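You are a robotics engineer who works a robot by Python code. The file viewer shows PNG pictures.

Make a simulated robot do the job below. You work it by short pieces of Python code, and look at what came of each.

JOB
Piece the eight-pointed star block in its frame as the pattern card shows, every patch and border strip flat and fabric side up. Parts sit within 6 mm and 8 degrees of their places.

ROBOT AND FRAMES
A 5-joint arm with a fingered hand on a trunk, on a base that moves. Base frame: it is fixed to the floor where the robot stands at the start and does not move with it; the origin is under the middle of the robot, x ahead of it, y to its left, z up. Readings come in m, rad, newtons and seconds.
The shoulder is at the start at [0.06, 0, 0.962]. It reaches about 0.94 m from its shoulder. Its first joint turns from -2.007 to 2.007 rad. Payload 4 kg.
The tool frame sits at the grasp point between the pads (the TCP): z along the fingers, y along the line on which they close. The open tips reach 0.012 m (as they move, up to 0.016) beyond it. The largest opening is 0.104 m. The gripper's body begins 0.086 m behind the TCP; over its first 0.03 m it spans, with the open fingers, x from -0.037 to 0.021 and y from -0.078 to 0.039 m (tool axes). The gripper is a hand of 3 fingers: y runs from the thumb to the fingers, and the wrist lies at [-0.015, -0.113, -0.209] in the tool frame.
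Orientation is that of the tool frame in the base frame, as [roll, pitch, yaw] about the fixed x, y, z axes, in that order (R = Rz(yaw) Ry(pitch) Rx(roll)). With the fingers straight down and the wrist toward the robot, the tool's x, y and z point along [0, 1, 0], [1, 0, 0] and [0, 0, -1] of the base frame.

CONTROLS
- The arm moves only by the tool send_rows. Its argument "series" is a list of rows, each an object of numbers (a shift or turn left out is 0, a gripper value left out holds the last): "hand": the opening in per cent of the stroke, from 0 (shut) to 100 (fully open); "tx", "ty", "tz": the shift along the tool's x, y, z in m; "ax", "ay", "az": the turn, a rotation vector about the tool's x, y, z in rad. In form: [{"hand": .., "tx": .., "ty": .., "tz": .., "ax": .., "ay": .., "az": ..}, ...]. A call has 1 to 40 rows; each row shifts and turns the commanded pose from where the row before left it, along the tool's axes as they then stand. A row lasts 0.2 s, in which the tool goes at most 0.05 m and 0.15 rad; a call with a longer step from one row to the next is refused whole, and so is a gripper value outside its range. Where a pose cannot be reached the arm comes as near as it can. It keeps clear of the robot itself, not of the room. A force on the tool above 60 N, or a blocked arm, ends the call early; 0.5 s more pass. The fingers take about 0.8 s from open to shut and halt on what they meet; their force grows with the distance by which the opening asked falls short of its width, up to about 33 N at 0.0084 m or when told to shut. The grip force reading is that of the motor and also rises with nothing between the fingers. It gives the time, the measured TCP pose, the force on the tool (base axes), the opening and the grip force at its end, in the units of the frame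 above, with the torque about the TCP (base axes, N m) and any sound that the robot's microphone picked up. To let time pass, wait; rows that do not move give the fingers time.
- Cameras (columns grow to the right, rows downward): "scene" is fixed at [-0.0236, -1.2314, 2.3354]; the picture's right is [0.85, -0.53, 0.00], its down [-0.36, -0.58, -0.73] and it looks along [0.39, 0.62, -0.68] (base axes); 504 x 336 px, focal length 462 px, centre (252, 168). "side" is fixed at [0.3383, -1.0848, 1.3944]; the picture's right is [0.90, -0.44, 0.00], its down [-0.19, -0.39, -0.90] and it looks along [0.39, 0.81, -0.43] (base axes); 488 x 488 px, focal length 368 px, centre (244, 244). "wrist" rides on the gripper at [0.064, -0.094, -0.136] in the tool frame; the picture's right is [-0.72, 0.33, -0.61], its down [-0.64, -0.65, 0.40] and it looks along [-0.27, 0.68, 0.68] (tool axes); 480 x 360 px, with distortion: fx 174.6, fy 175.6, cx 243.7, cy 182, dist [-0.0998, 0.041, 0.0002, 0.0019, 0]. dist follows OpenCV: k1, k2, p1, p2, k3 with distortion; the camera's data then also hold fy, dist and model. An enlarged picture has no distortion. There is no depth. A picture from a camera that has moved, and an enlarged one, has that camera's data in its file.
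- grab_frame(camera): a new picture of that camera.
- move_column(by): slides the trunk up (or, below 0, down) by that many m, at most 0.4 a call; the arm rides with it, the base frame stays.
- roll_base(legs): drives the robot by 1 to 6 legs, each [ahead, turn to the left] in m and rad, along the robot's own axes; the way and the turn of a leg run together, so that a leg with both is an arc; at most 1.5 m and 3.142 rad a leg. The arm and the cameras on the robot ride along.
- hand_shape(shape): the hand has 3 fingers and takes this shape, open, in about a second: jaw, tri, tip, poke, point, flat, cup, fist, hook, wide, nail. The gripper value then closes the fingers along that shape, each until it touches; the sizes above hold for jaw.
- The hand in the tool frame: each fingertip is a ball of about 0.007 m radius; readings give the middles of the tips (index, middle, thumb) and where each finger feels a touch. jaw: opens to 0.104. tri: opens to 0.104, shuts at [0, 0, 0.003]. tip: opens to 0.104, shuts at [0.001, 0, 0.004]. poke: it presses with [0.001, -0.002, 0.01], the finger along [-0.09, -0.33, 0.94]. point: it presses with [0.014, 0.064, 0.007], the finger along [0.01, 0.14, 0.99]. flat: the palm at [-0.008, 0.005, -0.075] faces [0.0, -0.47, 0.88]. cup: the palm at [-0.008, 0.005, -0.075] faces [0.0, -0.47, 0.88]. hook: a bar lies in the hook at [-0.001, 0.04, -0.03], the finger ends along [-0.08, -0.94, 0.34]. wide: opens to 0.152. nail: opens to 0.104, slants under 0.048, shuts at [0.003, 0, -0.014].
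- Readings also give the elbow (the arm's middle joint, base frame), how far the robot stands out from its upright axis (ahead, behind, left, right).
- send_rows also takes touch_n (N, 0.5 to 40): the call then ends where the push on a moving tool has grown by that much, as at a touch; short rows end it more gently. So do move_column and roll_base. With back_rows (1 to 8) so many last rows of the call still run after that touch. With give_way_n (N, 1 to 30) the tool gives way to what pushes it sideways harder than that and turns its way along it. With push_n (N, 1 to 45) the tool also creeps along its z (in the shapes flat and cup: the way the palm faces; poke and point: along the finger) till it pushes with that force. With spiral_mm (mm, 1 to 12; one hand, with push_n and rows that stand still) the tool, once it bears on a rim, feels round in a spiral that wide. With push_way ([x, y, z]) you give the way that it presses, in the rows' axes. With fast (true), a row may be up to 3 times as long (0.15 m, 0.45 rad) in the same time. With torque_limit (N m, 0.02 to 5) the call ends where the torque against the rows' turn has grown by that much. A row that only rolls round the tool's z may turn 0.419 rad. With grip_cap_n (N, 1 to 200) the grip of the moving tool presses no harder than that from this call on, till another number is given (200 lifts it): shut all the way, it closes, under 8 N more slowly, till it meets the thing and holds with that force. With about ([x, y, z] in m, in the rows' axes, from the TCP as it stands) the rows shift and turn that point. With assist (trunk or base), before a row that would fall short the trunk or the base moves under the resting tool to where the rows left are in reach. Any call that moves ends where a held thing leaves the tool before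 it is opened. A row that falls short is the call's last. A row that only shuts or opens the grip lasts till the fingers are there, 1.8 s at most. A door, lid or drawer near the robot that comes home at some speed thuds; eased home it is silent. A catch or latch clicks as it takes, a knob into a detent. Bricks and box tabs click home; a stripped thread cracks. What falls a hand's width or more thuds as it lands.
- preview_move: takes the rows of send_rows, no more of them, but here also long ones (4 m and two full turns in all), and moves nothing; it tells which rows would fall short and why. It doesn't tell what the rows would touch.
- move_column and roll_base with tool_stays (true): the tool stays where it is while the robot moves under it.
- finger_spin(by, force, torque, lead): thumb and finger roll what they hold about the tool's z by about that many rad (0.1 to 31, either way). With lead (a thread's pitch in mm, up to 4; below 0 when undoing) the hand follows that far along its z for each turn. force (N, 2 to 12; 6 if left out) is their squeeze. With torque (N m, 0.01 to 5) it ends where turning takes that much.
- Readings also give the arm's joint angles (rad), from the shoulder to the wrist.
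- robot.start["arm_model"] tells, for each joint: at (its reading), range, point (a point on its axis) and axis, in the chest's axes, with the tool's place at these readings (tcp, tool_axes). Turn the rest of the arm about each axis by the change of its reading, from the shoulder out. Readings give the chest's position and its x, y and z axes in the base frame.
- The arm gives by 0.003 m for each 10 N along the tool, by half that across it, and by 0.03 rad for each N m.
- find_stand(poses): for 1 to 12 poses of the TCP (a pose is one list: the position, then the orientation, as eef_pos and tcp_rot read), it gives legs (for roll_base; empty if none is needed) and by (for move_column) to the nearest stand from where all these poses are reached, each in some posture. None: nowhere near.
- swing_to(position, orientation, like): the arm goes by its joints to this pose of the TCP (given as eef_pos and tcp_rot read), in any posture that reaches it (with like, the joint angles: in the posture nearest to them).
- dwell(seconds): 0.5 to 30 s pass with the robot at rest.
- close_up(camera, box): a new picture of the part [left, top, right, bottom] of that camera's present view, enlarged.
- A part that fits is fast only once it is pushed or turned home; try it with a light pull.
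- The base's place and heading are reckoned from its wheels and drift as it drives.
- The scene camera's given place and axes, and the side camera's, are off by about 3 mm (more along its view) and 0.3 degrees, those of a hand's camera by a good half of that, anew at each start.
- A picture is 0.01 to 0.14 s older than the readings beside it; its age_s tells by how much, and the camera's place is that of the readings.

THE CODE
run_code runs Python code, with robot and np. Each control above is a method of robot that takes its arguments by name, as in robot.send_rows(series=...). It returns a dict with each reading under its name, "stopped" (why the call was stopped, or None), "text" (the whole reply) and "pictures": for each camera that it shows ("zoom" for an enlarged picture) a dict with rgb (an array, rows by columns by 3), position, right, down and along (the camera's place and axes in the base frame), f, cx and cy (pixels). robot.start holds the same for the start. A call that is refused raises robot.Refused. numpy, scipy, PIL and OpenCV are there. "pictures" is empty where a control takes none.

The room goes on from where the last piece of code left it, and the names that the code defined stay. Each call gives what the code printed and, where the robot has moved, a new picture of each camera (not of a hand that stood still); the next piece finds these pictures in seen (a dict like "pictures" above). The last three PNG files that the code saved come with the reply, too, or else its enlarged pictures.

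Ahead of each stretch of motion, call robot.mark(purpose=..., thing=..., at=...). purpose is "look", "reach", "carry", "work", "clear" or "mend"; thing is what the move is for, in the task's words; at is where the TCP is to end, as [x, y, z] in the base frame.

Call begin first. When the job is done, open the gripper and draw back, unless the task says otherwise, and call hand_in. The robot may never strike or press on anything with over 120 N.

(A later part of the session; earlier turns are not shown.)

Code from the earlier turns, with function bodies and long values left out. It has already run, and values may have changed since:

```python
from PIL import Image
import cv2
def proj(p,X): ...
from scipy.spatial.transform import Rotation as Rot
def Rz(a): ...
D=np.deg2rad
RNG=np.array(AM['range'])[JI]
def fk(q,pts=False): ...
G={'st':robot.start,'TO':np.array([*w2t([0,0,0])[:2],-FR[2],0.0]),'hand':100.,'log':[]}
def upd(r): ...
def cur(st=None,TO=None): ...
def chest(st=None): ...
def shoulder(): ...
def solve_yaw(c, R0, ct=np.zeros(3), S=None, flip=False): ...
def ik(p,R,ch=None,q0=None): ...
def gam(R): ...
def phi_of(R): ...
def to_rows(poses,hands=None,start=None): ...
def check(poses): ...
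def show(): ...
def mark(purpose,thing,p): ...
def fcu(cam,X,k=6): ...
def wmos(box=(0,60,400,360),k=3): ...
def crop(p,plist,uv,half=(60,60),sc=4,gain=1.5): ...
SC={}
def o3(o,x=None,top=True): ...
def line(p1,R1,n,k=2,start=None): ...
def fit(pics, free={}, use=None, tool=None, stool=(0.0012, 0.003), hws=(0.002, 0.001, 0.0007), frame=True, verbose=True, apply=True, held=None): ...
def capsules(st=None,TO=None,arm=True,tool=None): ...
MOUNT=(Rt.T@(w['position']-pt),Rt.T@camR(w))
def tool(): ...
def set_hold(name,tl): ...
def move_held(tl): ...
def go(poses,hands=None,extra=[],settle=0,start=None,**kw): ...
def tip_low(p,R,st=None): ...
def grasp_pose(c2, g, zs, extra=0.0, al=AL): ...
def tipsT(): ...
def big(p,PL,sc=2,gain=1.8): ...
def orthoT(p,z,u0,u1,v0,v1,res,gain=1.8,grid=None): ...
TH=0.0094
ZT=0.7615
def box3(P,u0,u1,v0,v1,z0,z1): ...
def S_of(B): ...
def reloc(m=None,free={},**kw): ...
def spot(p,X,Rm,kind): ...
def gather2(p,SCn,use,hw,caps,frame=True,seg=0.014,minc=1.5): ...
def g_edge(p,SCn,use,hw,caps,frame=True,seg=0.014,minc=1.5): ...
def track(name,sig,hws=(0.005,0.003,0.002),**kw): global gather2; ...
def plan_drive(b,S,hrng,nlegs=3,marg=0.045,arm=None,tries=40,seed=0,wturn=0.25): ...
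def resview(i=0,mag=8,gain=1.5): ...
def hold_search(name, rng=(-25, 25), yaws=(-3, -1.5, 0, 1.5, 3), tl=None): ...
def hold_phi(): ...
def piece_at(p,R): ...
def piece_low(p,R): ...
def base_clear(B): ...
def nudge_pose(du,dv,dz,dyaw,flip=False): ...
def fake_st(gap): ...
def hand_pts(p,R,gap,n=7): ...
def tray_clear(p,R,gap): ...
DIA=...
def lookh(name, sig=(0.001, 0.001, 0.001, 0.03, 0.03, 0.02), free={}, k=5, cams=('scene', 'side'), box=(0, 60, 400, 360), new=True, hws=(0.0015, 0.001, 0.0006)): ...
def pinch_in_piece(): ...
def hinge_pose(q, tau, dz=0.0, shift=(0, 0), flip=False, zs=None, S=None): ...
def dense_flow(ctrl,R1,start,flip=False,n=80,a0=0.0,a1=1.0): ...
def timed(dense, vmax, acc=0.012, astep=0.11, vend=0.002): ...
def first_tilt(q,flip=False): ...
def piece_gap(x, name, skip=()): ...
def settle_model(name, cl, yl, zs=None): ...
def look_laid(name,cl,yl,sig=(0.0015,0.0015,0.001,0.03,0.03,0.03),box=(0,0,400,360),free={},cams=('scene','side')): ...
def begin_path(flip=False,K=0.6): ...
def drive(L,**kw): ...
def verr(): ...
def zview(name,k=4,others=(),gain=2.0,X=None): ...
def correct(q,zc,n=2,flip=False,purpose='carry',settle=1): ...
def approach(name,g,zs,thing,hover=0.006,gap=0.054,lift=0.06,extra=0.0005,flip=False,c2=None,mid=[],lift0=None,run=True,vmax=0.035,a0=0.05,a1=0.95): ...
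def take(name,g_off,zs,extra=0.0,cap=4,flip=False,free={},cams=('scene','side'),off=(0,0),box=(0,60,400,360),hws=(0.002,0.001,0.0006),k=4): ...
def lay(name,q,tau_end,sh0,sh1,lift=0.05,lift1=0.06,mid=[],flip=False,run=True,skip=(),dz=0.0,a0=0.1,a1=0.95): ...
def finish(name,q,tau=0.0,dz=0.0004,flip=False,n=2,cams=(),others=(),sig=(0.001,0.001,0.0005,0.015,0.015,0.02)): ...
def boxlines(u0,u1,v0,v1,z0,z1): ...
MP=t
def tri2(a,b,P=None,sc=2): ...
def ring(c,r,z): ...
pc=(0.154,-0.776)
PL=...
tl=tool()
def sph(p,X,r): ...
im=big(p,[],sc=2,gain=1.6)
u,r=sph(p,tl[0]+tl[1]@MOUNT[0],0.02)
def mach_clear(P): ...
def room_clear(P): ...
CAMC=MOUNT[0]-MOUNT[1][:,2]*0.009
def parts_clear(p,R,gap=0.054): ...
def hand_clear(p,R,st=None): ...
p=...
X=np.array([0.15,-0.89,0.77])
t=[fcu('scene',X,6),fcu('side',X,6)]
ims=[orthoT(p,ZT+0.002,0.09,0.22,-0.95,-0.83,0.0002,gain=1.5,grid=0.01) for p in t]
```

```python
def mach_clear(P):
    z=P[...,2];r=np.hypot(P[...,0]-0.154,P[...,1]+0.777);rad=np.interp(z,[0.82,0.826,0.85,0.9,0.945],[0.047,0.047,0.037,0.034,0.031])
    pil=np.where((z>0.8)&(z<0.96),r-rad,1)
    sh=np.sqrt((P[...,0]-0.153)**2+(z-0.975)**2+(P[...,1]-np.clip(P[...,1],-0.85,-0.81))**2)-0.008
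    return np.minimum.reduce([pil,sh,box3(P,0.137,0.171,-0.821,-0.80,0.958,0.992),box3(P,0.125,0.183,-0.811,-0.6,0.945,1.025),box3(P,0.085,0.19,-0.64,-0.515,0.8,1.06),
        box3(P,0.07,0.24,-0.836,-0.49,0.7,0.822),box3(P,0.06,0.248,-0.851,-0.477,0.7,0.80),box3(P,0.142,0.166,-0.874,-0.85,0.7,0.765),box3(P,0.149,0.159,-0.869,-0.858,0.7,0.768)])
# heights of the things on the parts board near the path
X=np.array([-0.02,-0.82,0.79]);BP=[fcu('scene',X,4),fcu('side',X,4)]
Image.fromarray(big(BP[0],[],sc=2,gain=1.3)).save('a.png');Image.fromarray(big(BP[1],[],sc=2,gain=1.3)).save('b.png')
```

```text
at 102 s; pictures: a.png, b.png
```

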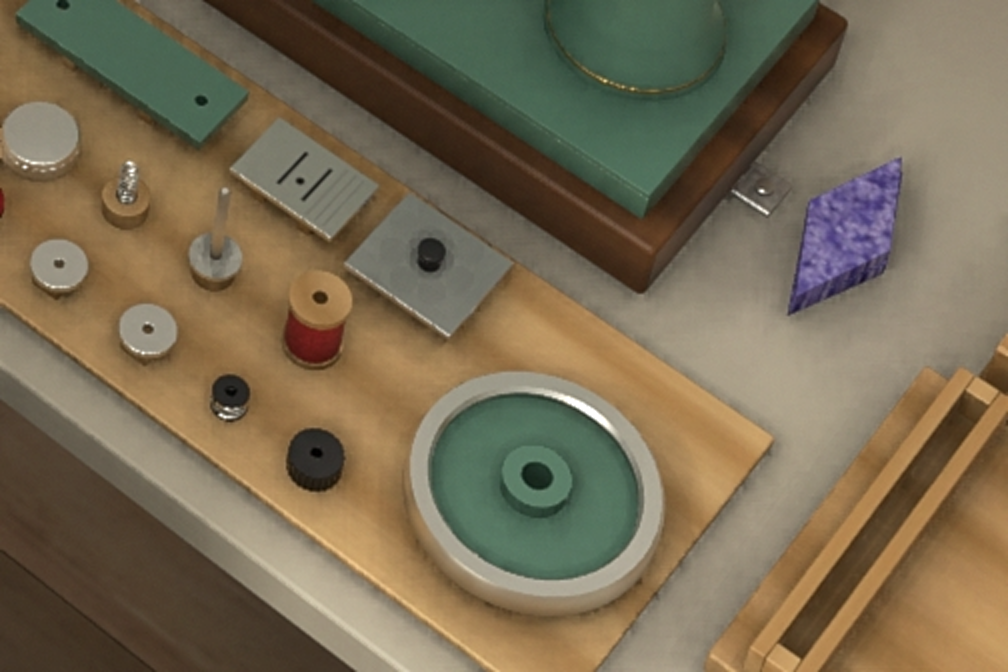

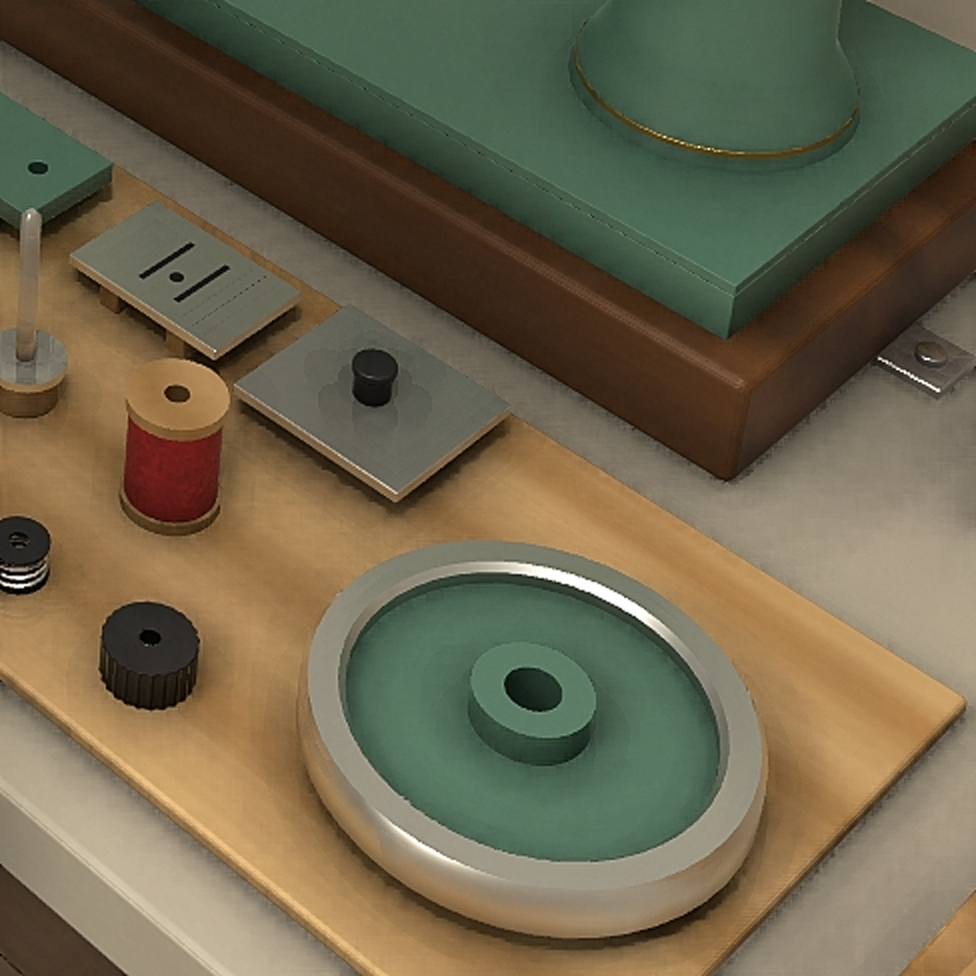

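```python
def room_clear(P):
    return np.minimum.reduce([0.57-P[...,1],box3(P,0.303,0.6,-2,0.6,0.96,1.3),mach_clear(P),box3(P,-0.16,0.04,-0.76,-0.38,0.7,0.835),box3(P,-0.16,0.03,-0.96,-0.76,0.7,0.805),box3(P,0.345,0.6,-0.37,-0.345,0.7,1),box3(P,-0.17,0.3,-1.5,-0.985,0.7,0.86)])
from scipy.interpolate import BSpline
def bspl(P,n=120,k=3):
    P=np.array(P,float);m=len(P);k=min(k,m-1);t=np.r_[[0]*k,np.linspace(0,1,m-k+1),[1]*k];return BSpline(t,P,k)(np.linspace(0,1,n+1))
def dense_spl(ctrl,R1,start,flip=False,n=120,a0=0.05,a1=0.9):
    p0,R0=start;ps=bspl([p0]+list(ctrl),n);S=shoulder()
    g0=-R0[2];g1=-R1[2];ax=np.cross(g1,g0);an=np.arccos(np.clip(g0@g1,-1,1));ax=ax/max(np.linalg.norm(ax),1e-12)
    L=np.r_[0,np.cumsum(np.linalg.norm(np.diff(ps,axis=0),axis=1))];fr=L/max(L[-1],1e-9)
    w=np.clip((fr-a0)/(a1-a0),0,1);w=0.5*w+0.5*w*w*(3-2*w)
    return [solve_yaw(p,R0@Rot.from_rotvec(ax*an*f).as_matrix(),S=S,flip=flip) for p,f in zip(ps,w)]
x=SC['purB1']['x'];gB=x[5]-D(67.5+3);ex=np.array([np.cos(gB+np.pi/2),np.sin(gB+np.pi/2),0])
p1,R1,ph=grasp_pose(x[:2]-ex[:2]*0.002,gB,ZT+TH,-0.0005);hv=p1-ex*0.02+[0,0,0.014]
s0=begin_path()
ctrl=[s0[0]+[0,0,0.04],s0[0]+[0,-0.05,0.09],[-0.015,-0.25,0.885],[0.0,-0.55,0.89],[0.01,-0.78,0.885],[0.05,-0.93,0.86],hv-ex*0.03+[0,0,0.025],hv]
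dn=dense_spl(ctrl,R1,s0);poses=timed(dn,0.04,astep=0.12);check(poses)
for p,R in poses: print(np.round(p,3),'%.0f %.0f'%(np.rad2deg(gam(R)),np.rad2deg(phi_of(R))),parts_clear(p,R),'%.2f %.3f'%(ik(p,R)[2],ik(p,R)[0][0]))
print(parts_clear(p1,R1))
print(robot.preview_move(series=to_rows(poses+[(p1,R1)],start=s0))['text'])
```

```text
n 32 bad [24, 25, 26, 27, 28, 29, 30, 31] q_end [ 1.9687  1.1348  1.5321 -0.3172  0.732 ] wrist dist 0.288 0.564
[-0.05   0.021  0.79 ] 45 7 [0.3529 0.3291 0.2912 0.2782 0.3621 0.3445] 0.56 0.351
[-0.05   0.017  0.809] 44 7 [0.3493 0.3236 0.2972 0.2843 0.364  0.3459] 0.56 0.355
[-0.049 -0.001  0.835] 43 7 [0.3349 0.3151 0.2961 0.2847 0.3586 0.3389] 0.54 0.372
[-0.047 -0.034  0.855] 41 8 [0.3071 0.3062 0.2786 0.2731 0.3417 0.3186] 0.51 0.409
[-0.042 -0.071  0.866] 37 8 [0.2741 0.2979 0.2533 0.2567 0.3206 0.2938] 0.48 0.455
[-0.037 -0.109  0.873] 33 9 [0.2403 0.2842 0.2272 0.2397 0.2986 0.2682] 0.45 0.508
[-0.032 -0.147  0.877] 29 10 [0.2065 0.2447 0.2022 0.2243 0.2772 0.2436] 0.43 0.566
[-0.027 -0.186  0.88 ] 24 11 [0.1733 0.2048 0.1797 0.2114 0.2571 0.2212] 0.40 0.629
[-0.022 -0.224  0.882] 19 12 [0.1412 0.165  0.1607 0.2019 0.2388 0.2021] 0.38 0.697
[-0.018 -0.263  0.884] 14 13 [0.1093 0.1255 0.1349 0.1961 0.223  0.1875] 0.36 0.770
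[-0.015 -0.302  0.885] 8 14 [0.0785 0.0876 0.1161 0.1895 0.2101 0.1783] 0.34 0.848
[-0.012 -0.34   0.886] 2 15 [0.0526 0.0547 0.1071 0.178  0.2007 0.1752] 0.32 0.931
[-0.009 -0.379  0.887] -4 16 [0.0396 0.0396 0.1069 0.1709 0.1951 0.1753] 0.31 1.019
[-0.007 -0.418  0.887] -11 17 [0.04   0.0403 0.0837 0.1679 0.1937 0.1663] 0.30 1.110
[-0.005 -0.457  0.888] -17 18 [0.0406 0.0408 0.0681 0.1684 0.1946 0.1577] 0.29 1.204
[-0.003 -0.496  0.888] -24 19 [0.0409 0.0362 0.0672 0.1712 0.1775 0.1551] 0.29 1.299
[-0.001 -0.534  0.888] -30 20 [0.0411 0.0382 0.0699 0.1736 0.1602 0.1557] 0.29 1.394
[ 0.001 -0.573  0.888] -37 21 [0.041  0.0407 0.0726 0.1748 0.1474 0.1514] 0.29 1.486
[ 0.003 -0.612  0.888] -43 22 [0.0407 0.0409 0.0752 0.1748 0.139  0.143 ] 0.30 1.575
[ 0.005 -0.651  0.887] -49 23 [0.04   0.0402 0.0849 0.1733 0.1309 0.1349] 0.31 1.660
[ 0.007 -0.69   0.886] -54 24 [0.0388 0.039  0.1009 0.1711 0.1226 0.1266] 0.32 1.738
[ 0.011 -0.729  0.884] -59 25 [0.0371 0.0373 0.0984 0.1705 0.1139 0.1179] 0.34 1.810
[ 0.015 -0.767  0.882] -63 26 [0.0345 0.0486 0.0991 0.1722 0.1097 0.1137] 0.36 1.874
[ 0.021 -0.805  0.878] -67 27 [0.0328 0.0541 0.1085 0.1677 0.1154 0.1194] 0.38 1.930
[ 0.029 -0.843  0.873] -71 28 [0.051  0.057  0.1152 0.1616 0.1222 0.1262] 0.41 1.977
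[ 0.042 -0.879  0.865] -73 28 [0.0456 0.0525 0.0898 0.1565 0.1071 0.1111] 0.44 2.012
[ 0.061 -0.909  0.852] -74 28 [0.0401 0.0223 0.0598 0.1496 0.0869 0.0909] 0.48 2.029
[ 0.084 -0.923  0.834] -74 28 [0.0404 0.0034 0.0373 0.1293 0.0657 0.0697] 0.51 2.021
[ 0.104 -0.925  0.819] -73 28 [ 0.0337 -0.0027  0.0243  0.1118  0.0484  0.0524] 0.53 2.003
[ 0.119 -0.923  0.807] -72 28 [ 0.0279 -0.0002  0.0189  0.099   0.0355  0.0395] 0.54 1.986
[ 0.128 -0.92   0.799] -71 28 [0.0221 0.0025 0.0178 0.0909 0.0275 0.0315] 0.55 1.974
[ 0.132 -0.919  0.796] -71 28 [0.0196 0.0039 0.0179 0.0873 0.0238 0.0278] 0.55 1.969
[0.0053 0.0109 0.0222 0.07   0.0072 0.0112]
would fall short: row 25, 26, 27 (row 25: joint 1 at its end (1 is at the shoulder); short by 0.01 m and 0.017 rad; another posture of the arm reaches the last pose; with assist the robot looks for a place from which the rows are in reach)
fingertips at the last pose, as now bent (base frame): [[1.01, -0.65, 0.783], [0.962, -0.64, 0.824], [0.969, -0.597, 0.783]]
at 102 s; pictures: scene, wrist, side
```

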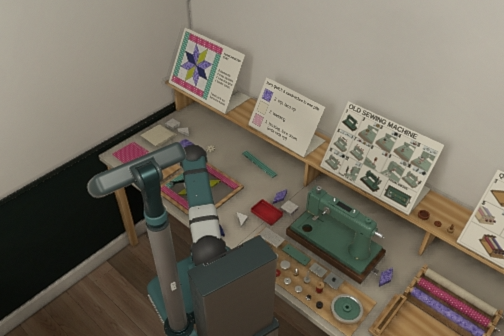

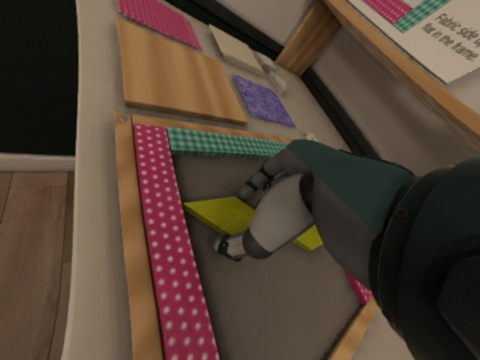

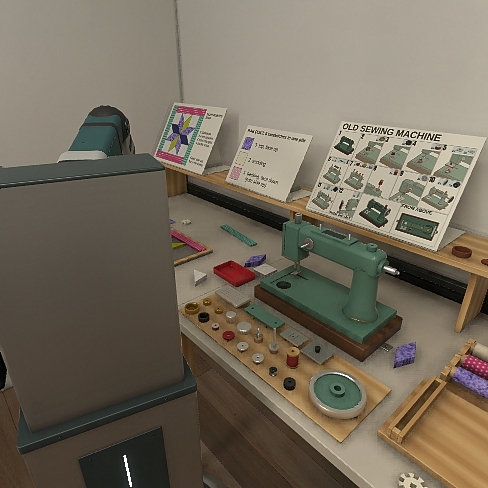

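```python
RNG[0]=[-1.995,1.995]
hv=p1+[-0.008,0.0,0.012]
ctrl=[s0[0]+[0,0,0.04],s0[0]+[0,-0.05,0.09],[-0.015,-0.25,0.885],[0.0,-0.55,0.89],[0.015,-0.76,0.895],[0.07,-0.875,0.885],hv+[-0.028,0.003,0.035],hv]
dn=dense_spl(ctrl,R1,s0);poses=timed(dn,np.r_[[0.04]*105,[0.02]*16],astep=0.12);check(poses)
for p,R in poses[20:]: print(np.round(p,3),'%.0f %.0f'%(np.rad2deg(gam(R)),np.rad2deg(phi_of(R))),parts_clear(p,R,0.051),'%.2f %.3f'%(ik(p,R)[2],ik(p,R)[0][0]))
print(parts_clear(p1,R1,0.051))
print(robot.preview_move(series=to_rows(poses+[(p1,R1)],start=s0))['text'])
X=np.array([0.12,-1.0,0.79]);t=[fcu('scene',X,5),fcu('side',X,4)]
PL=boxlines(-0.17,0.3,-1.2,-0.985,0.7615,0.86)
Image.fromarray(np.hstack([big(t[0],PL,sc=1,gain=1.3),big(t[1],PL,sc=1,gain=1.3)[76:412]])).resize((1488,504)).save('a.png')
```

```text
n 33 bad [] q_end [ 1.9508  1.1478  1.5079 -0.306   0.732 ] wrist dist 0.288 0.564
[ 0.013 -0.693  0.893] -54 25 [0.0455 0.0457 0.1016 0.1669 0.1173 0.1213] 0.32 1.739
[ 0.019 -0.731  0.893] -59 26 [0.0455 0.0457 0.1066 0.1643 0.1062 0.1102] 0.34 1.807
[ 0.028 -0.769  0.892] -63 26 [0.0448 0.0573 0.1047 0.1628 0.0997 0.1037] 0.37 1.864
[ 0.04  -0.806  0.889] -66 27 [0.0442 0.057  0.0959 0.1627 0.1027 0.1067] 0.39 1.910
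[ 0.056 -0.839  0.883] -69 28 [0.0536 0.0581 0.0912 0.1614 0.1001 0.1041] 0.42 1.942
[ 0.072 -0.864  0.873] -70 28 [0.0392 0.0669 0.0908 0.1438 0.0823 0.0863] 0.45 1.960
[ 0.085 -0.88   0.861] -71 28 [0.0287 0.0539 0.0845 0.129  0.0682 0.0722] 0.48 1.967
[ 0.097 -0.891  0.849] -71 28 [0.0239 0.0387 0.0685 0.1174 0.0566 0.0606] 0.49 1.969
[ 0.108 -0.9    0.836] -71 28 [0.0237 0.0255 0.0535 0.1067 0.0451 0.0491] 0.51 1.968
[ 0.12  -0.906  0.821] -71 28 [0.0198 0.0175 0.0401 0.0962 0.0337 0.0377] 0.53 1.964
[ 0.131 -0.909  0.807] -70 28 [0.0171 0.0138 0.0299 0.0864 0.0232 0.0272] 0.54 1.958
[ 0.139 -0.911  0.798] -70 28 [0.0153 0.0123 0.0252 0.0801 0.0166 0.0206] 0.55 1.954
[ 0.142 -0.911  0.794] -70 28 [0.0139 0.0118 0.0236 0.0769 0.0134 0.0174] 0.56 1.951
[0.0057 0.0118 0.0222 0.07   0.0072 0.0112]
would fall short: row 27 (row 27: joint 1 at its end (1 is at the shoulder); short by 0.011 m and 0.0 rad; another posture of the arm reaches the last pose; with assist the robot looks for a place from which the rows are in reach)
fingertips at the last pose, as now bent (base frame): [[1.01, -0.65, 0.783], [0.963, -0.64, 0.824], [0.97, -0.597, 0.783]]
at 102 s; pictures: scene, wrist, side, a.png
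```

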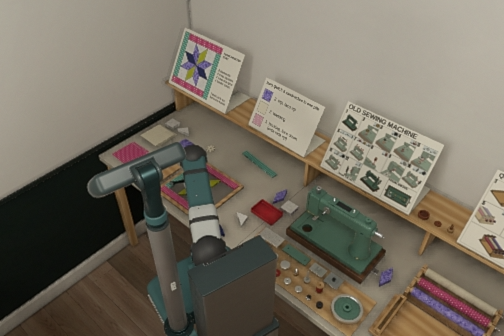

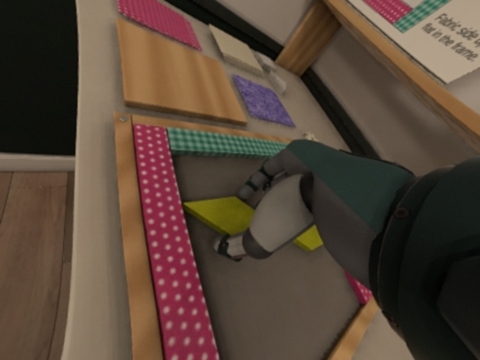

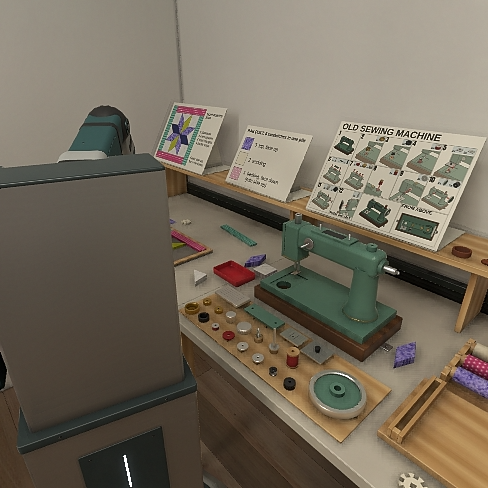

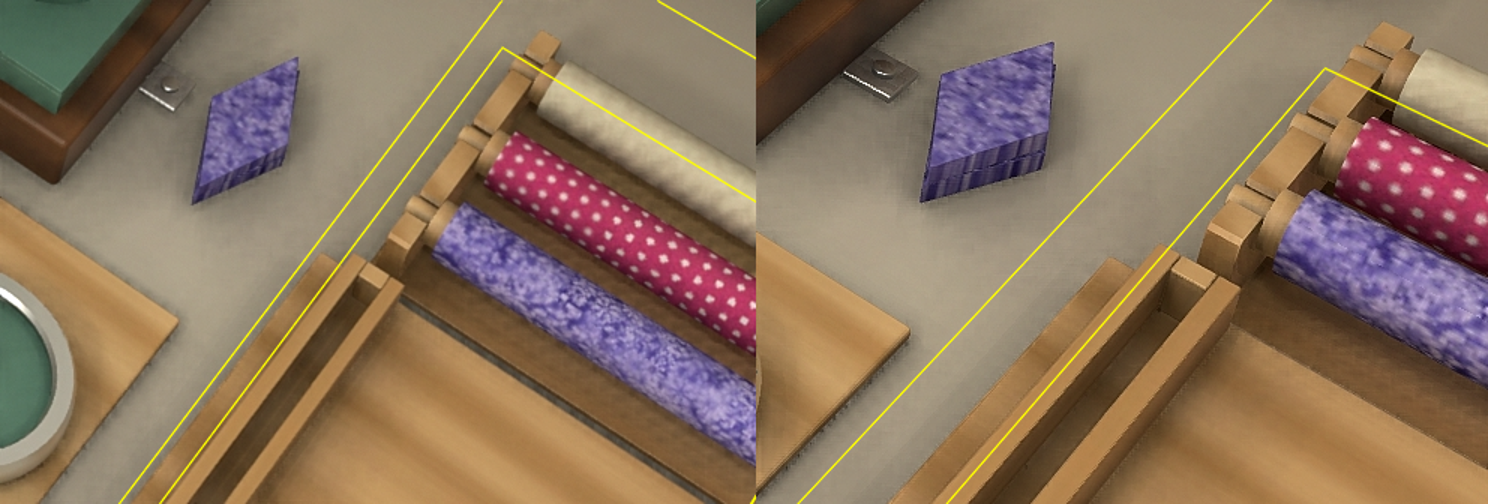

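```python
RNG[0]=[-1.9548,1.9548]
def room_clear(P):
    return np.minimum.reduce([0.57-P[...,1],box3(P,0.303,0.6,-2,0.6,0.96,1.3),mach_clear(P),box3(P,-0.16,0.04,-0.76,-0.38,0.7,0.835),box3(P,-0.16,0.03,-0.96,-0.76,0.7,0.805),box3(P,0.345,0.6,-0.37,-0.345,0.7,1),box3(P,-0.17,0.33,-1.5,-1.005,0.7,0.84)])
def clampq(dn,qm=1.947):
    S=shoulder();out=[]
    for p,R in dn:
        e=ik(p,R)[0][0]-qm;e=0.004*np.logaddexp(0,e/0.004) if e>-0.03 else 0
        out.append((S+Rz(e)@(p-S),Rz(e)@R))
    return out
hv=p1+[-0.005,0.002,0.013]
ctrl=[s0[0]+[0,0,0.04],s0[0]+[0,-0.05,0.09],[-0.015,-0.25,0.885],[0.0,-0.55,0.89],[0.015,-0.76,0.895],[0.08,-0.87,0.89],hv+[-0.022,0.012,0.04],hv]
dn=clampq(dense_spl(ctrl,R1,s0),1.951);poses=timed(dn,np.r_[[0.04]*105,[0.02]*16],astep=0.12);check(poses)
for p,R in poses[22:]: print(np.round(p,4),'%.0f %.0f'%(np.rad2deg(gam(R)),np.rad2deg(phi_of(R))),parts_clear(p,R,0.051),'%.2f %.3f'%(ik(p,R)[2],ik(p,R)[0][0]))
print(p1,ik(p1,R1)[0])
print(robot.preview_move(series=to_rows(poses+[(p1,R1)],start=s0))['text'])
```

```text
n 33 bad [] q_end [ 1.9448  1.1476  1.5035 -0.3013  0.732 ] wrist dist 0.288 0.564
[ 0.0302 -0.7673  0.8932] -63 27 [0.0461 0.0574 0.1022 0.1606 0.0974 0.1014] 0.37 1.858
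[ 0.0446 -0.8034  0.8915] -66 27 [0.0458 0.0584 0.0911 0.1588 0.0986 0.1026] 0.40 1.901
[ 0.0626 -0.8355  0.8862] -68 28 [0.0548 0.0592 0.0835 0.1563 0.0953 0.0993] 0.43 1.930
[ 0.0804 -0.8585  0.8768] -69 28 [0.0428 0.0653 0.0807 0.137  0.0756 0.0796] 0.46 1.943
[ 0.0953 -0.8728  0.8651] -70 28 [0.0314 0.0696 0.0763 0.1207 0.06   0.064 ] 0.48 1.947
[ 0.1072 -0.8825  0.8529] -70 28 [0.0224 0.0709 0.0748 0.1081 0.0481 0.0521] 0.50 1.948
[ 0.1182 -0.8908  0.8391] -70 28 [0.0175 0.0615 0.0717 0.0975 0.0371 0.0411] 0.51 1.948
[ 0.1284 -0.898   0.8242] -70 28 [0.0168 0.0488 0.0666 0.0883 0.027  0.031 ] 0.53 1.947
[ 0.1373 -0.9039  0.8094] -70 28 [0.0124 0.0397 0.0623 0.0805 0.0181 0.0221] 0.54 1.946
[ 0.1429 -0.9073  0.7996] -69 28 [0.013  0.036  0.0547 0.0759 0.0127 0.0167] 0.55 1.945
[ 0.1456 -0.9089  0.7946] -69 28 [0.012  0.0343 0.0511 0.0737 0.0102 0.0142] 0.56 1.945
[ 0.1503 -0.9115  0.7816] [ 1.9437  1.1897  1.4576 -0.2975  0.732 ]
every row is in reach
fingertips at the last pose, as now bent (base frame): [[1.01, -0.65, 0.783], [0.963, -0.641, 0.824], [0.97, -0.598, 0.783]]
at 102 s; pictures: scene, wrist, side
```

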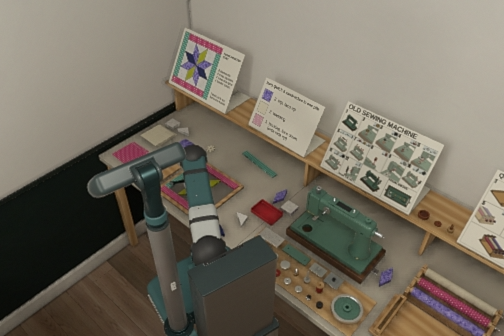

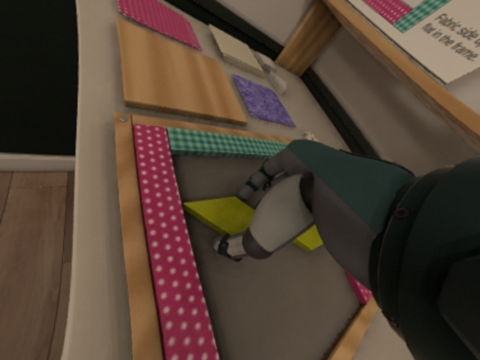

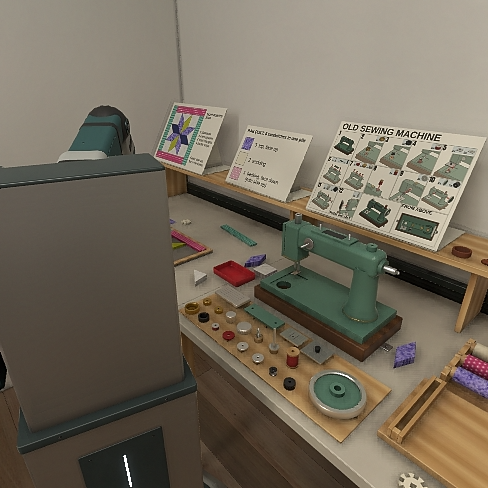

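```python
G['thing']='purple diamond patch'
i=next(i for i in range(100,121) if dn[i][0][2]<0.818);print(i,dn[i][0],parts_clear(*dn[i]))
poses=timed(dn[:i+1],np.r_[[0.04]*105,[0.02]*16][:i+1],astep=0.12);check(poses)
mark('reach',G['thing'],p1);go(poses,settle=1)
G['pics']=[wmos((0,60,400,360))]+[fcu(cm,SC['purB1']['x'][:3],6) for cm in('scene','side')]
xs,tl=fit(G['pics'],free={},use=['purB1','purB2'],stool=(0.004,0.004,0.002,0.004,0.004,0.006),hws=(0.005,0.003,0.002,0.001,0.0007),frame=False);G['tool']=tl;verr()
zview('purB1',k=3,others=['purB2'])
def handview(cams=('scene','side'),k=4,name='b.png'):
    p_,R_=tool();X=p_+R_@[0.02,-0.04,-0.08];ims=[]
    for cm in cams:
        p=fcu(cm,X,k);im=big(p,[],sc=2,gain=1.5)
        for Xs,r in[(p_+R_@CAMC,0.015),(tipsT()[0],0.007),(tipsT()[2],0.0079)]:
            u,rr=sph(p,Xs,r);cv2.circle(im,(int(u[0]*2),int(u[1]*2)),int(rr*2),(255,255,0),1)
        ims.append(im[(im.shape[0]-672)//2:][:672,150:-150])
    Image.fromarray(np.hstack(ims)).save(name)
handview()
```

```text
116 [ 0.1328 -0.901   0.8171] [0.0125 0.0431 0.0653 0.0844 0.0226 0.0266]
n 31 bad [] q_end [ 1.947   1.0659  1.6035 -0.3197  0.732 ] wrist dist 0.288 0.564
t 109.0 stop None p [ 0.135  -0.9006  0.8194] gam -69.59 phi 28.53 al -0.23 F [0.7, 0.6, 0.5] gap 0.0518 grip 0.0
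   tips [[-0.0003, 0.0332, 0.0041], [-0.008, -0.004, -0.0481], [-0.0001, -0.0339, 0.0023]] chest z 1.1615 {}
   err mm [2.22 0.4  2.3 ] deg [-0.17 -0.21 -0.02]
obs [16, 0, 0] med res 0.18
   tool [ 134.79 -898.78  819.46] moved [-0.23  1.8   0.06 -0.01  0.02  0.16] sd [0.69 0.68 1.1  0.23 0.22 0.27]
   vision-aim [1.99 2.2  2.35] [-0.18 -0.19  0.14]
at 109 s; pictures: scene, wrist, side, a.png, b.png
```

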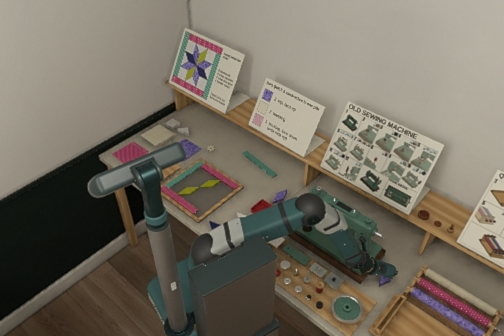

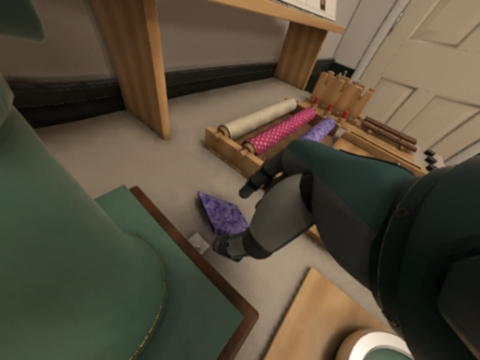

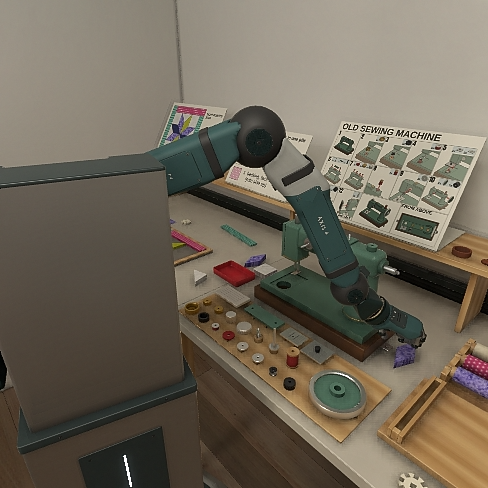

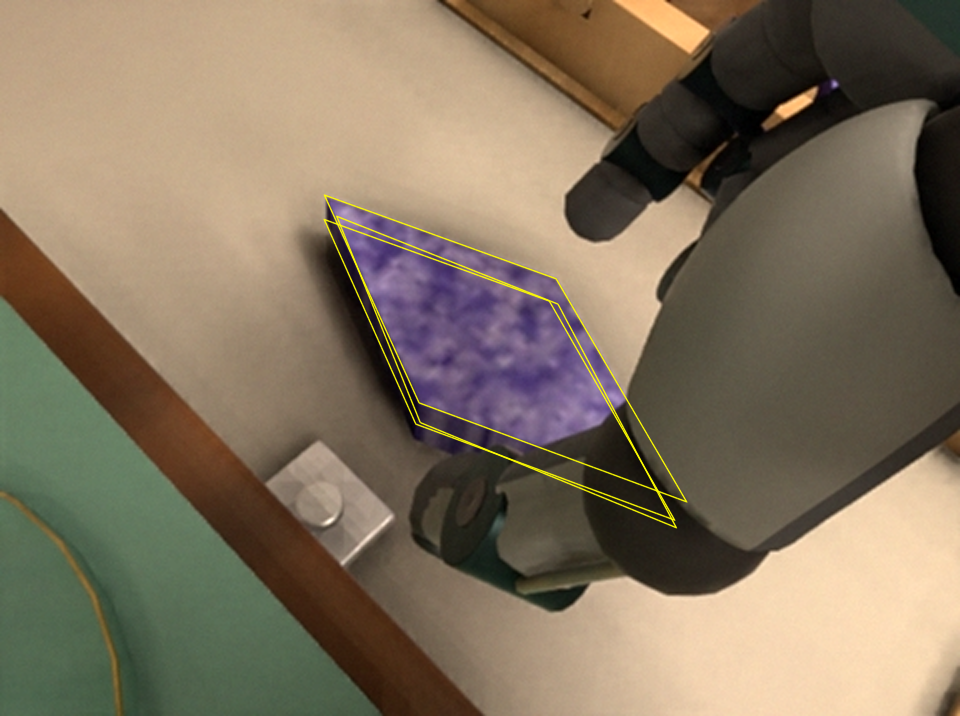

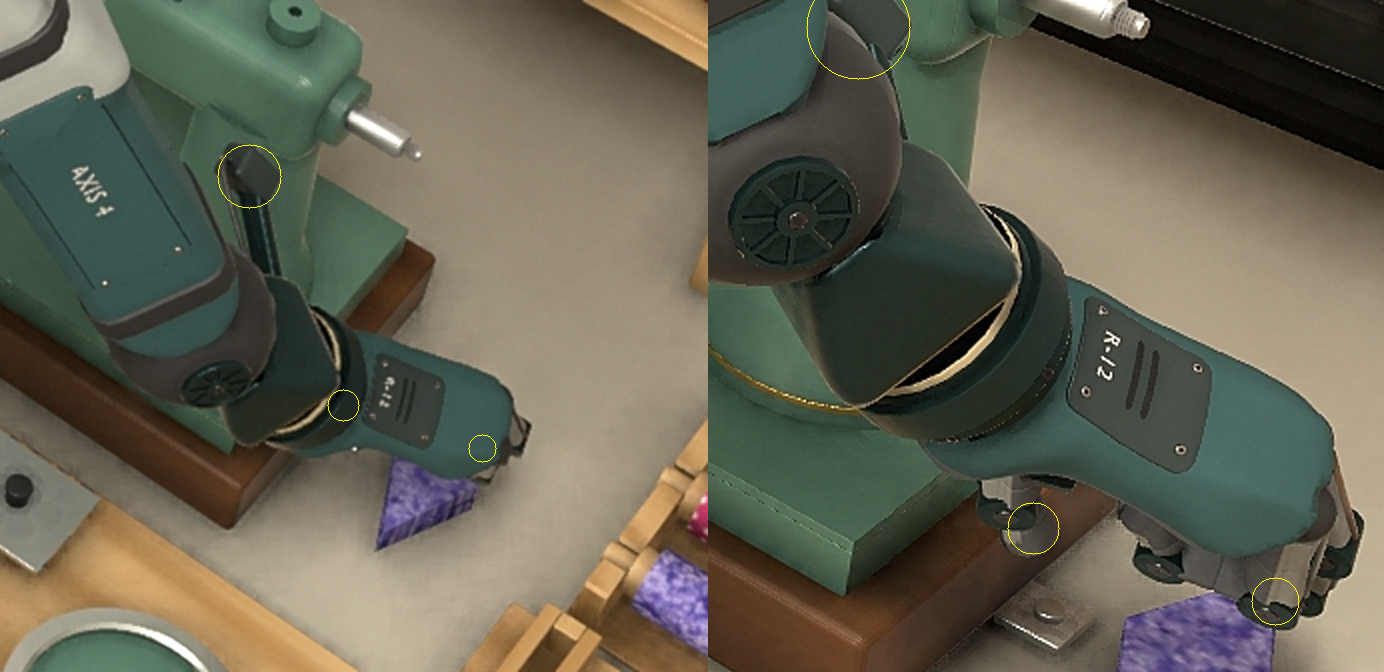

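```python
s0=begin_path(K=0.8);dn2=clampq(dense_spl([s0[0]*0.35+p1*0.65+[0,0,0.003],p1+[0,0,0.001]],R1,s0,n=30),1.955);poses=timed(dn2,0.012);check(poses);print(min(parts_clear(*x,0.052).min() for x in poses))
go(poses,settle=1,touch_n=6)
def lookB(free={},use=['purB1','purB2'],st=(0.003,0.003,0.001,0.003,0.003,0.004)):
    G['pics']=[wmos((60,100,340,330))]+[fcu(cm,SC['purB2']['x'][:3],6) for cm in('scene','side')]
    xs,tl=fit(G['pics'],free=free,use=use,stool=st,hws=(0.003,0.002,0.001,0.0007),frame=False,tool=(cur()[0]+OFFB,cur()[1]));G['tool']=tl;verr();print(tip_low(*tl),parts_clear(*tl,G['st']['finger_gap']))
OFFB=tl[0]*0+[-0.0002,0.0018,0]
lookB();zview('purB1',k=4,others=['purB2']);handview(k=5)
```

```text
n 5 bad [] q_end [ 1.9433  1.1867  1.4603 -0.2975  0.7319] wrist dist 0.541 0.567
0.0065
t 111.2 stop None p [ 0.1504 -0.9126  0.7859] gam -69.36 phi 28.53 al -0.13 F [-0.3, 1.3, 0.5] gap 0.0518 grip 0.0
   tips [[-0.0003, 0.0332, 0.0041], [-0.008, -0.004, -0.0481], [-0.0001, -0.0339, 0.0023]] chest z 1.1614 {}
   err mm [ 0.07 -1.24  3.32] deg [-0.07 -0.17 -0.  ]
obs [15, 0, 0] med res 0.26
   tool [ 150.5  -910.18  785.94] moved [ 0.26  0.6   0.04 -0.   -0.    0.02] sd [0.51 0.53 0.79 0.17 0.17 0.2 ]
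   vision-aim [0.14 1.16 3.36] [-0.08 -0.17  0.01]
(np.float64(0.7752726127167946), np.float64(0.7758936968484071)) [0.0093 0.0329 0.047  0.0699 0.0064 0.0104]
at 111 s; pictures: scene, wrist, side, a.png, b.png
```

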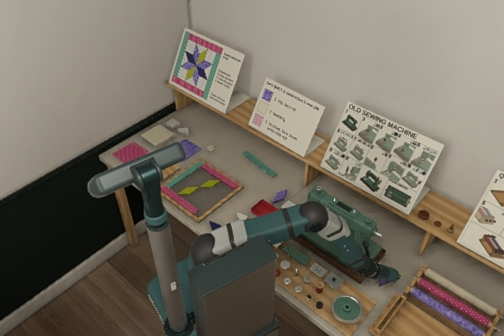

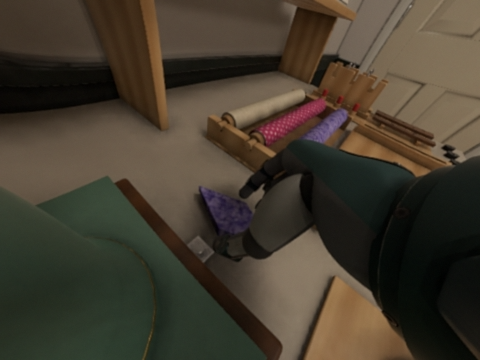

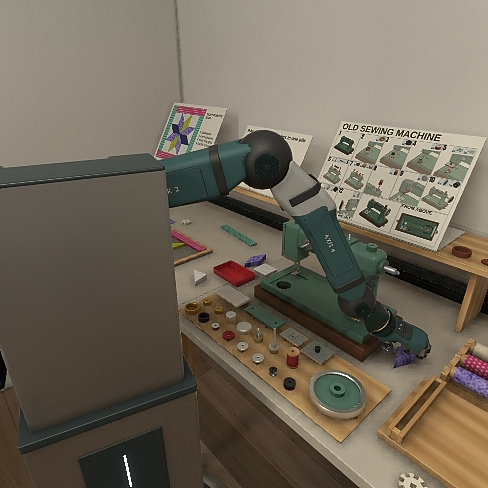

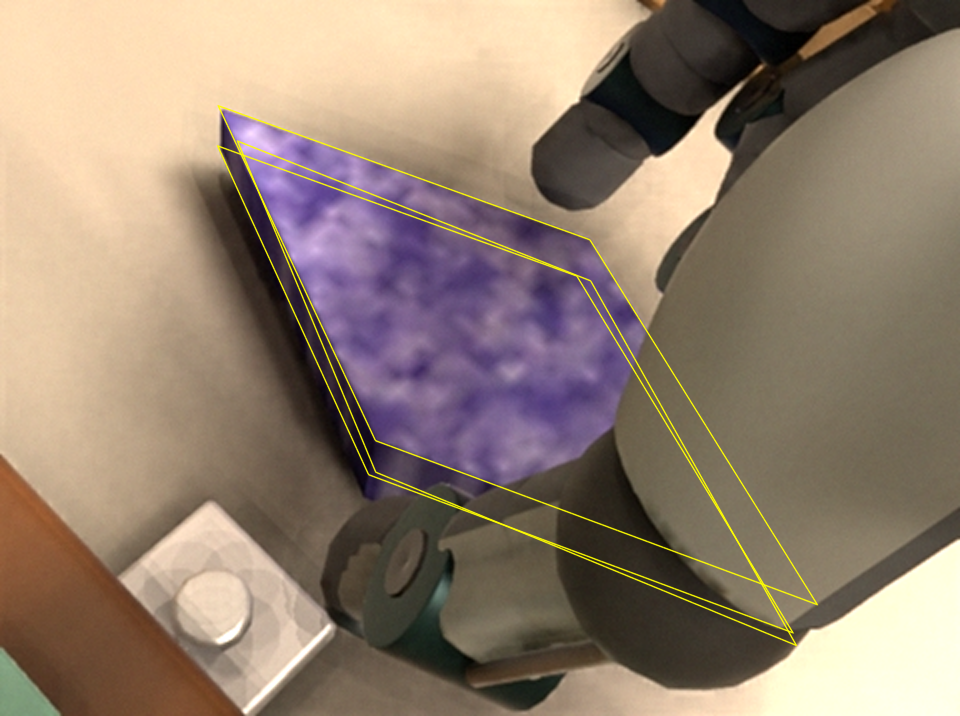

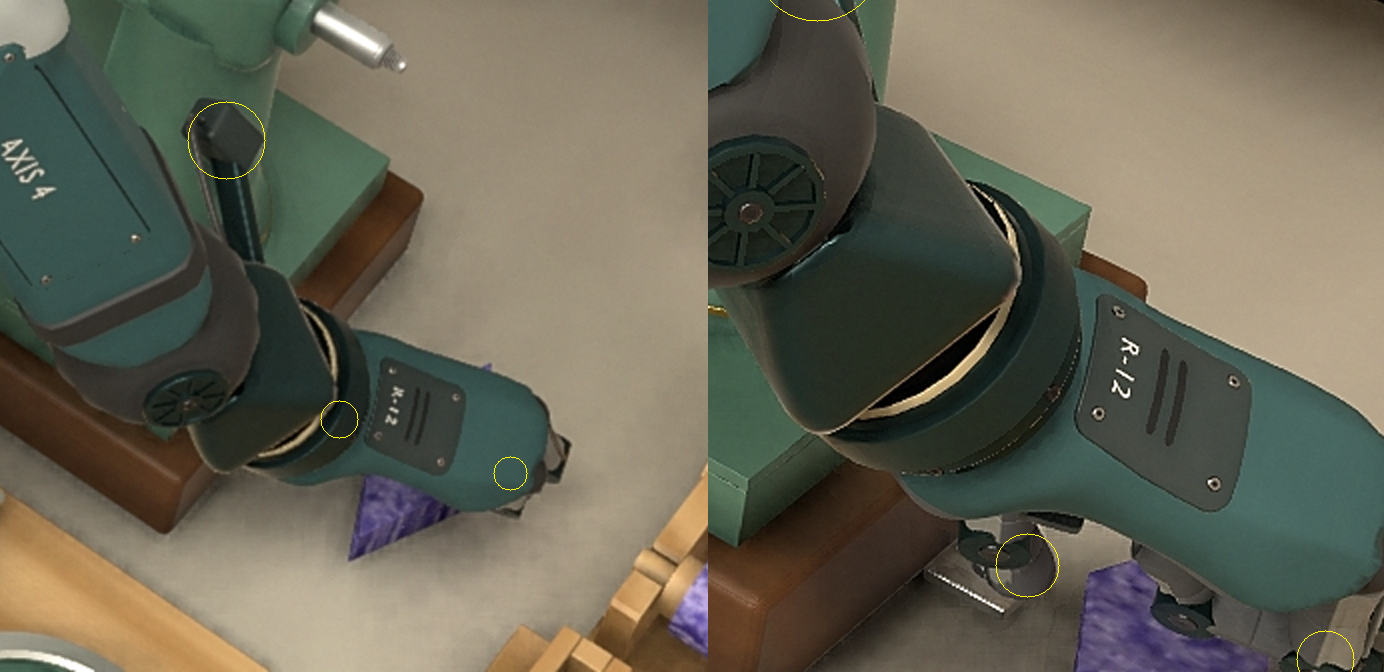

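```python
OFFB=tool()[0]-cur()[0];OFFB=np.array([0,0.0021,0.0])
s0=begin_path(K=0.85);pg=p1+[0,0,-0.0003];go(line(pg,R1,2,start=s0),settle=1)
if cur()[0][2]<0.7828:
    upd(robot.send_rows(series=[{'hand':0}],grip_cap_n=4));show()
    lookB(free={'purB1':[0.0015,0.0015,0,0,0,0.04]});set_hold('purB1',tool());print('in hand',G['inhand'][0]*1e3,hold_phi())
else: lookB()
zview('purB1',k=4,others=['purB2'])
```

```text
t 111.8 stop None p [ 0.1509 -0.9124  0.78  ] gam -69.36 phi 28.53 al -0.13 F [-0.2, 1.3, 0.1] gap 0.0518 grip 0.1
   tips [[-0.0003, 0.0332, 0.0041], [-0.008, -0.004, -0.0481], [-0.0001, -0.0339, 0.0023]] chest z 1.1614 {}
   err mm [ 0.63 -0.94 -1.28] deg [-0.07 -0.17  0.02]
t 113.1 stop None p [ 0.1508 -0.9124  0.7803] gam -69.36 phi 28.53 al -0.13 F [0.4, 0.2, -0.9] gap 0.0385 grip 4.1
   tips [[0.0001, 0.0243, 0.0048], [-0.0085, -0.0043, -0.0511], [0.0002, -0.0274, 0.003]] chest z 1.1614 {'touch': [[-0.0008, 0.0198, 0.0035], None, [0.0, -0.0213, 0.0028]]}
obs [11, 3, 4] med res 0.14
   purB1 [ 153.8  -909.12  775.6     0.      0.      0.36] moved [-0.2   1.04  0.    0.    0.   -0.77] sd [1.25 0.59 0.   0.   0.   0.48] n [10, 3, 4]
   tool [ 152.41 -912.22  780.54] moved [ 1.6  -1.95  0.24 -0.   -0.   -0.01] sd [1.35 0.77 0.97 0.17 0.17 0.22]
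   vision-aim [ 2.14 -0.76 -0.75] [-0.08 -0.18  0.01]
(np.float64(0.7694243687112486), np.float64(0.7700313757370847)) [0.0082 0.0346 0.0436 0.0686 0.0063 0.0103]
in hand [-0.2559 -2.4251  5.473 ] 28.535060961483865
at 113 s; pictures: scene, wrist, side, a.png
```

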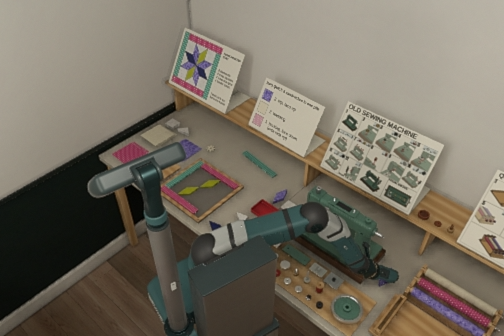

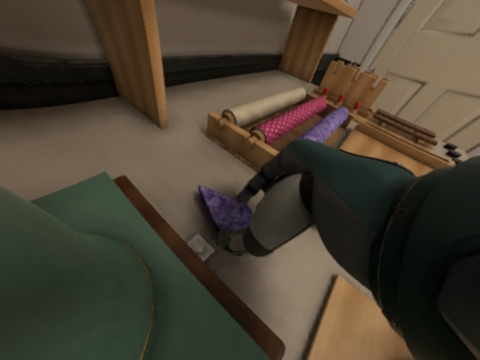

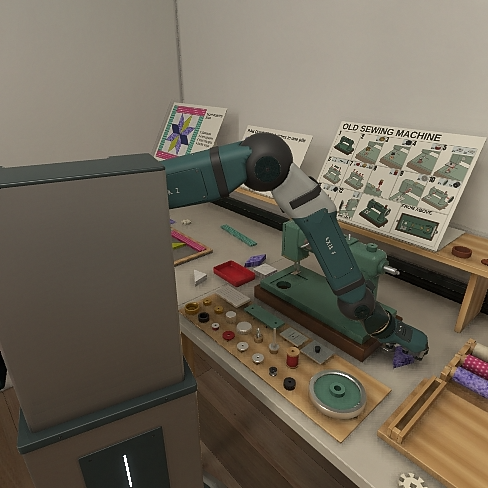

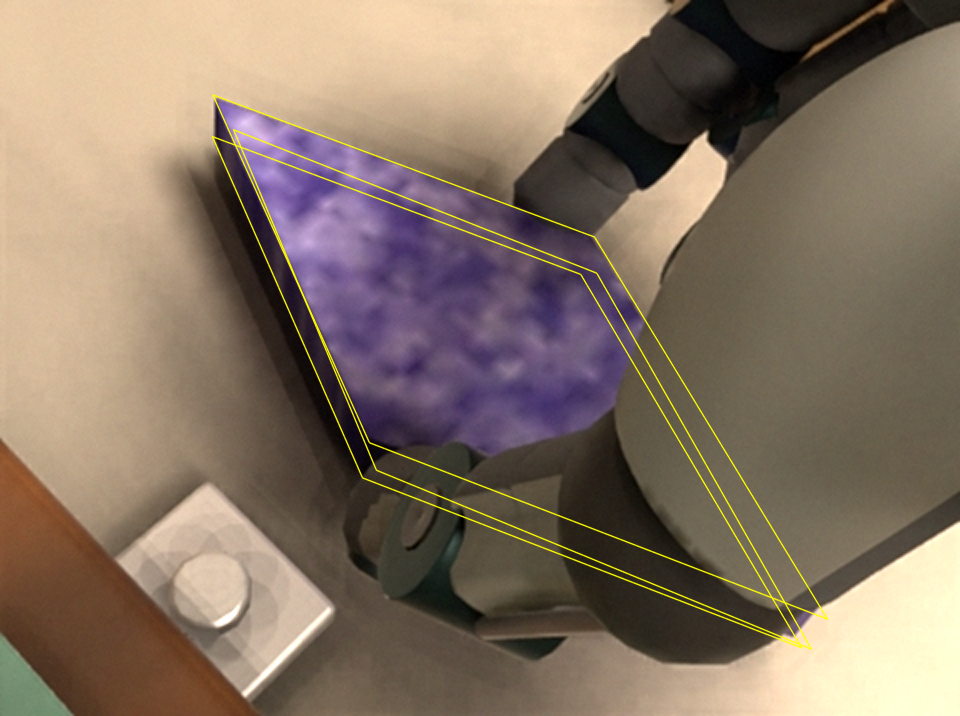

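```python
t,Rp=G['inhand'];cam=MOUNT[0];t2=t+(t-cam)/(t-cam)[1]*(-0.0011-t[1]);G['inhand']=(t2,Rp);move_held(tool());print(t2*1e3)
def piece_room(p,R):
    o=SC[G['held']];x=piece_at(p,R);P=np.vstack([o3(o,x),o3(o,x,False)]);P=np.vstack([P,(P+np.roll(P,1,0))/2]);return room_clear(P).min()
def lay2(name,q,tau_end,sh0,sh1,ctrlf,flip=False,skip=(),dz=0.0,a0=0.1,a1=0.9,vm=None,clamp=None):
    t0=first_tilt(q,flip);te=np.sign(t0)*min(abs(t0),abs(tau_end));sh0=np.array(sh0,float);sh1=np.array(sh1,float)
    arc=[hinge_pose(q,t0+(te-t0)*f,dz,sh0+(sh1-sh0)*f) for f in np.linspace(0,1,15 if te!=t0 else 1)]
    s0=begin_path(flip);e=arc[0][0]
    df=dense_spl(ctrlf(s0[0],e)+[e],arc[0][1],s0,flip,a0=a0,a1=a1)
    if clamp: df=clampq(df,clamp)
    print('tilt %.1f'%np.rad2deg(t0),'gap on the way',min(piece_gap(piece_at(*x),name,skip) for x in df[4:]),'on the arc',min(piece_gap(a[2],name,skip) for a in arc),'room %.4f'%min(piece_room(*x) for x in df))
    dn=df+[a[:2] for a in arc[1:]];v=np.array([0.04]*(len(df)-1)+[0.007]*len(arc))
    if vm: v[:vm[0]]=vm[1]
    poses=timed(dn,v,astep=0.12);assert check(poses)
    print('clear',np.min([parts_clear(*x,G['st']['finger_gap']) for x in df[::2]],0),'tips end',np.round(tip_low(*poses[-1]),4))
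    G['pin']=pinch_in_piece();return poses
q=DIA[112.5].copy();q[:2]+=np.array([0.707,0.707])*0.0005;e=np.array([0.707,-0.707])
cf=lambda s,e:[s+[-0.002,0.001,0.015],s+[-0.03,0.016,0.06],[0.08,-0.865,0.895],[0.015,-0.76,0.90],[0.0,-0.55,0.895],[-0.005,-0.25,0.89],e+[0,-0.05,0.07],e+[0,0,0.035]]
poses=lay2('purB1',q,D(17),e*0.004,e*0.003,cf,vm=(16,0.02),clamp=1.96,dz=0.001)
print(np.round([x[0] for x in poses[-8:]],4),[round(ik(*x)[0][0],3) for x in poses[:10]])
print(robot.preview_move(series=to_rows(poses,start=G['start']))['text'])
```

```text
[-1.1465 -1.1     7.4494]
tilt -20.1 gap on the way (np.float64(0.002097381661378628), 'teal1') on the arc (np.float64(0.0016667549325344033), 'teal1') room 0.0144
n 33 bad [] q_end [0.3608 1.1865 1.2741 0.0217 0.2356] wrist dist 0.289 0.602
clear [0.0082 0.0349 0.044  0.0691 0.0065 0.0105] tips end [0.7853 0.7862]
[[-0.0147 -0.088   0.8743]
 [-0.0167 -0.0489  0.8684]
 [-0.0185 -0.0108  0.8601]
 [-0.0197  0.0206  0.8483]
 [-0.0202  0.0414  0.8321]
 [-0.0203  0.0503  0.815 ]
 [-0.0203  0.0522  0.8029]
 [-0.0202  0.0521  0.7971]] [np.float64(1.943), np.float64(1.945), np.float64(1.947), np.float64(1.949), np.float64(1.95), np.float64(1.943), np.float64(1.923), np.float64(1.89), np.float64(1.843), np.float64(1.784)]
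every row is in reach
fingertips at the last pose, as now bent (base frame): [[0.563, 0.27, 0.794], [0.562, 0.236, 0.848], [0.536, 0.224, 0.795]]
at 113 s; pictures: scene, wrist, side
```

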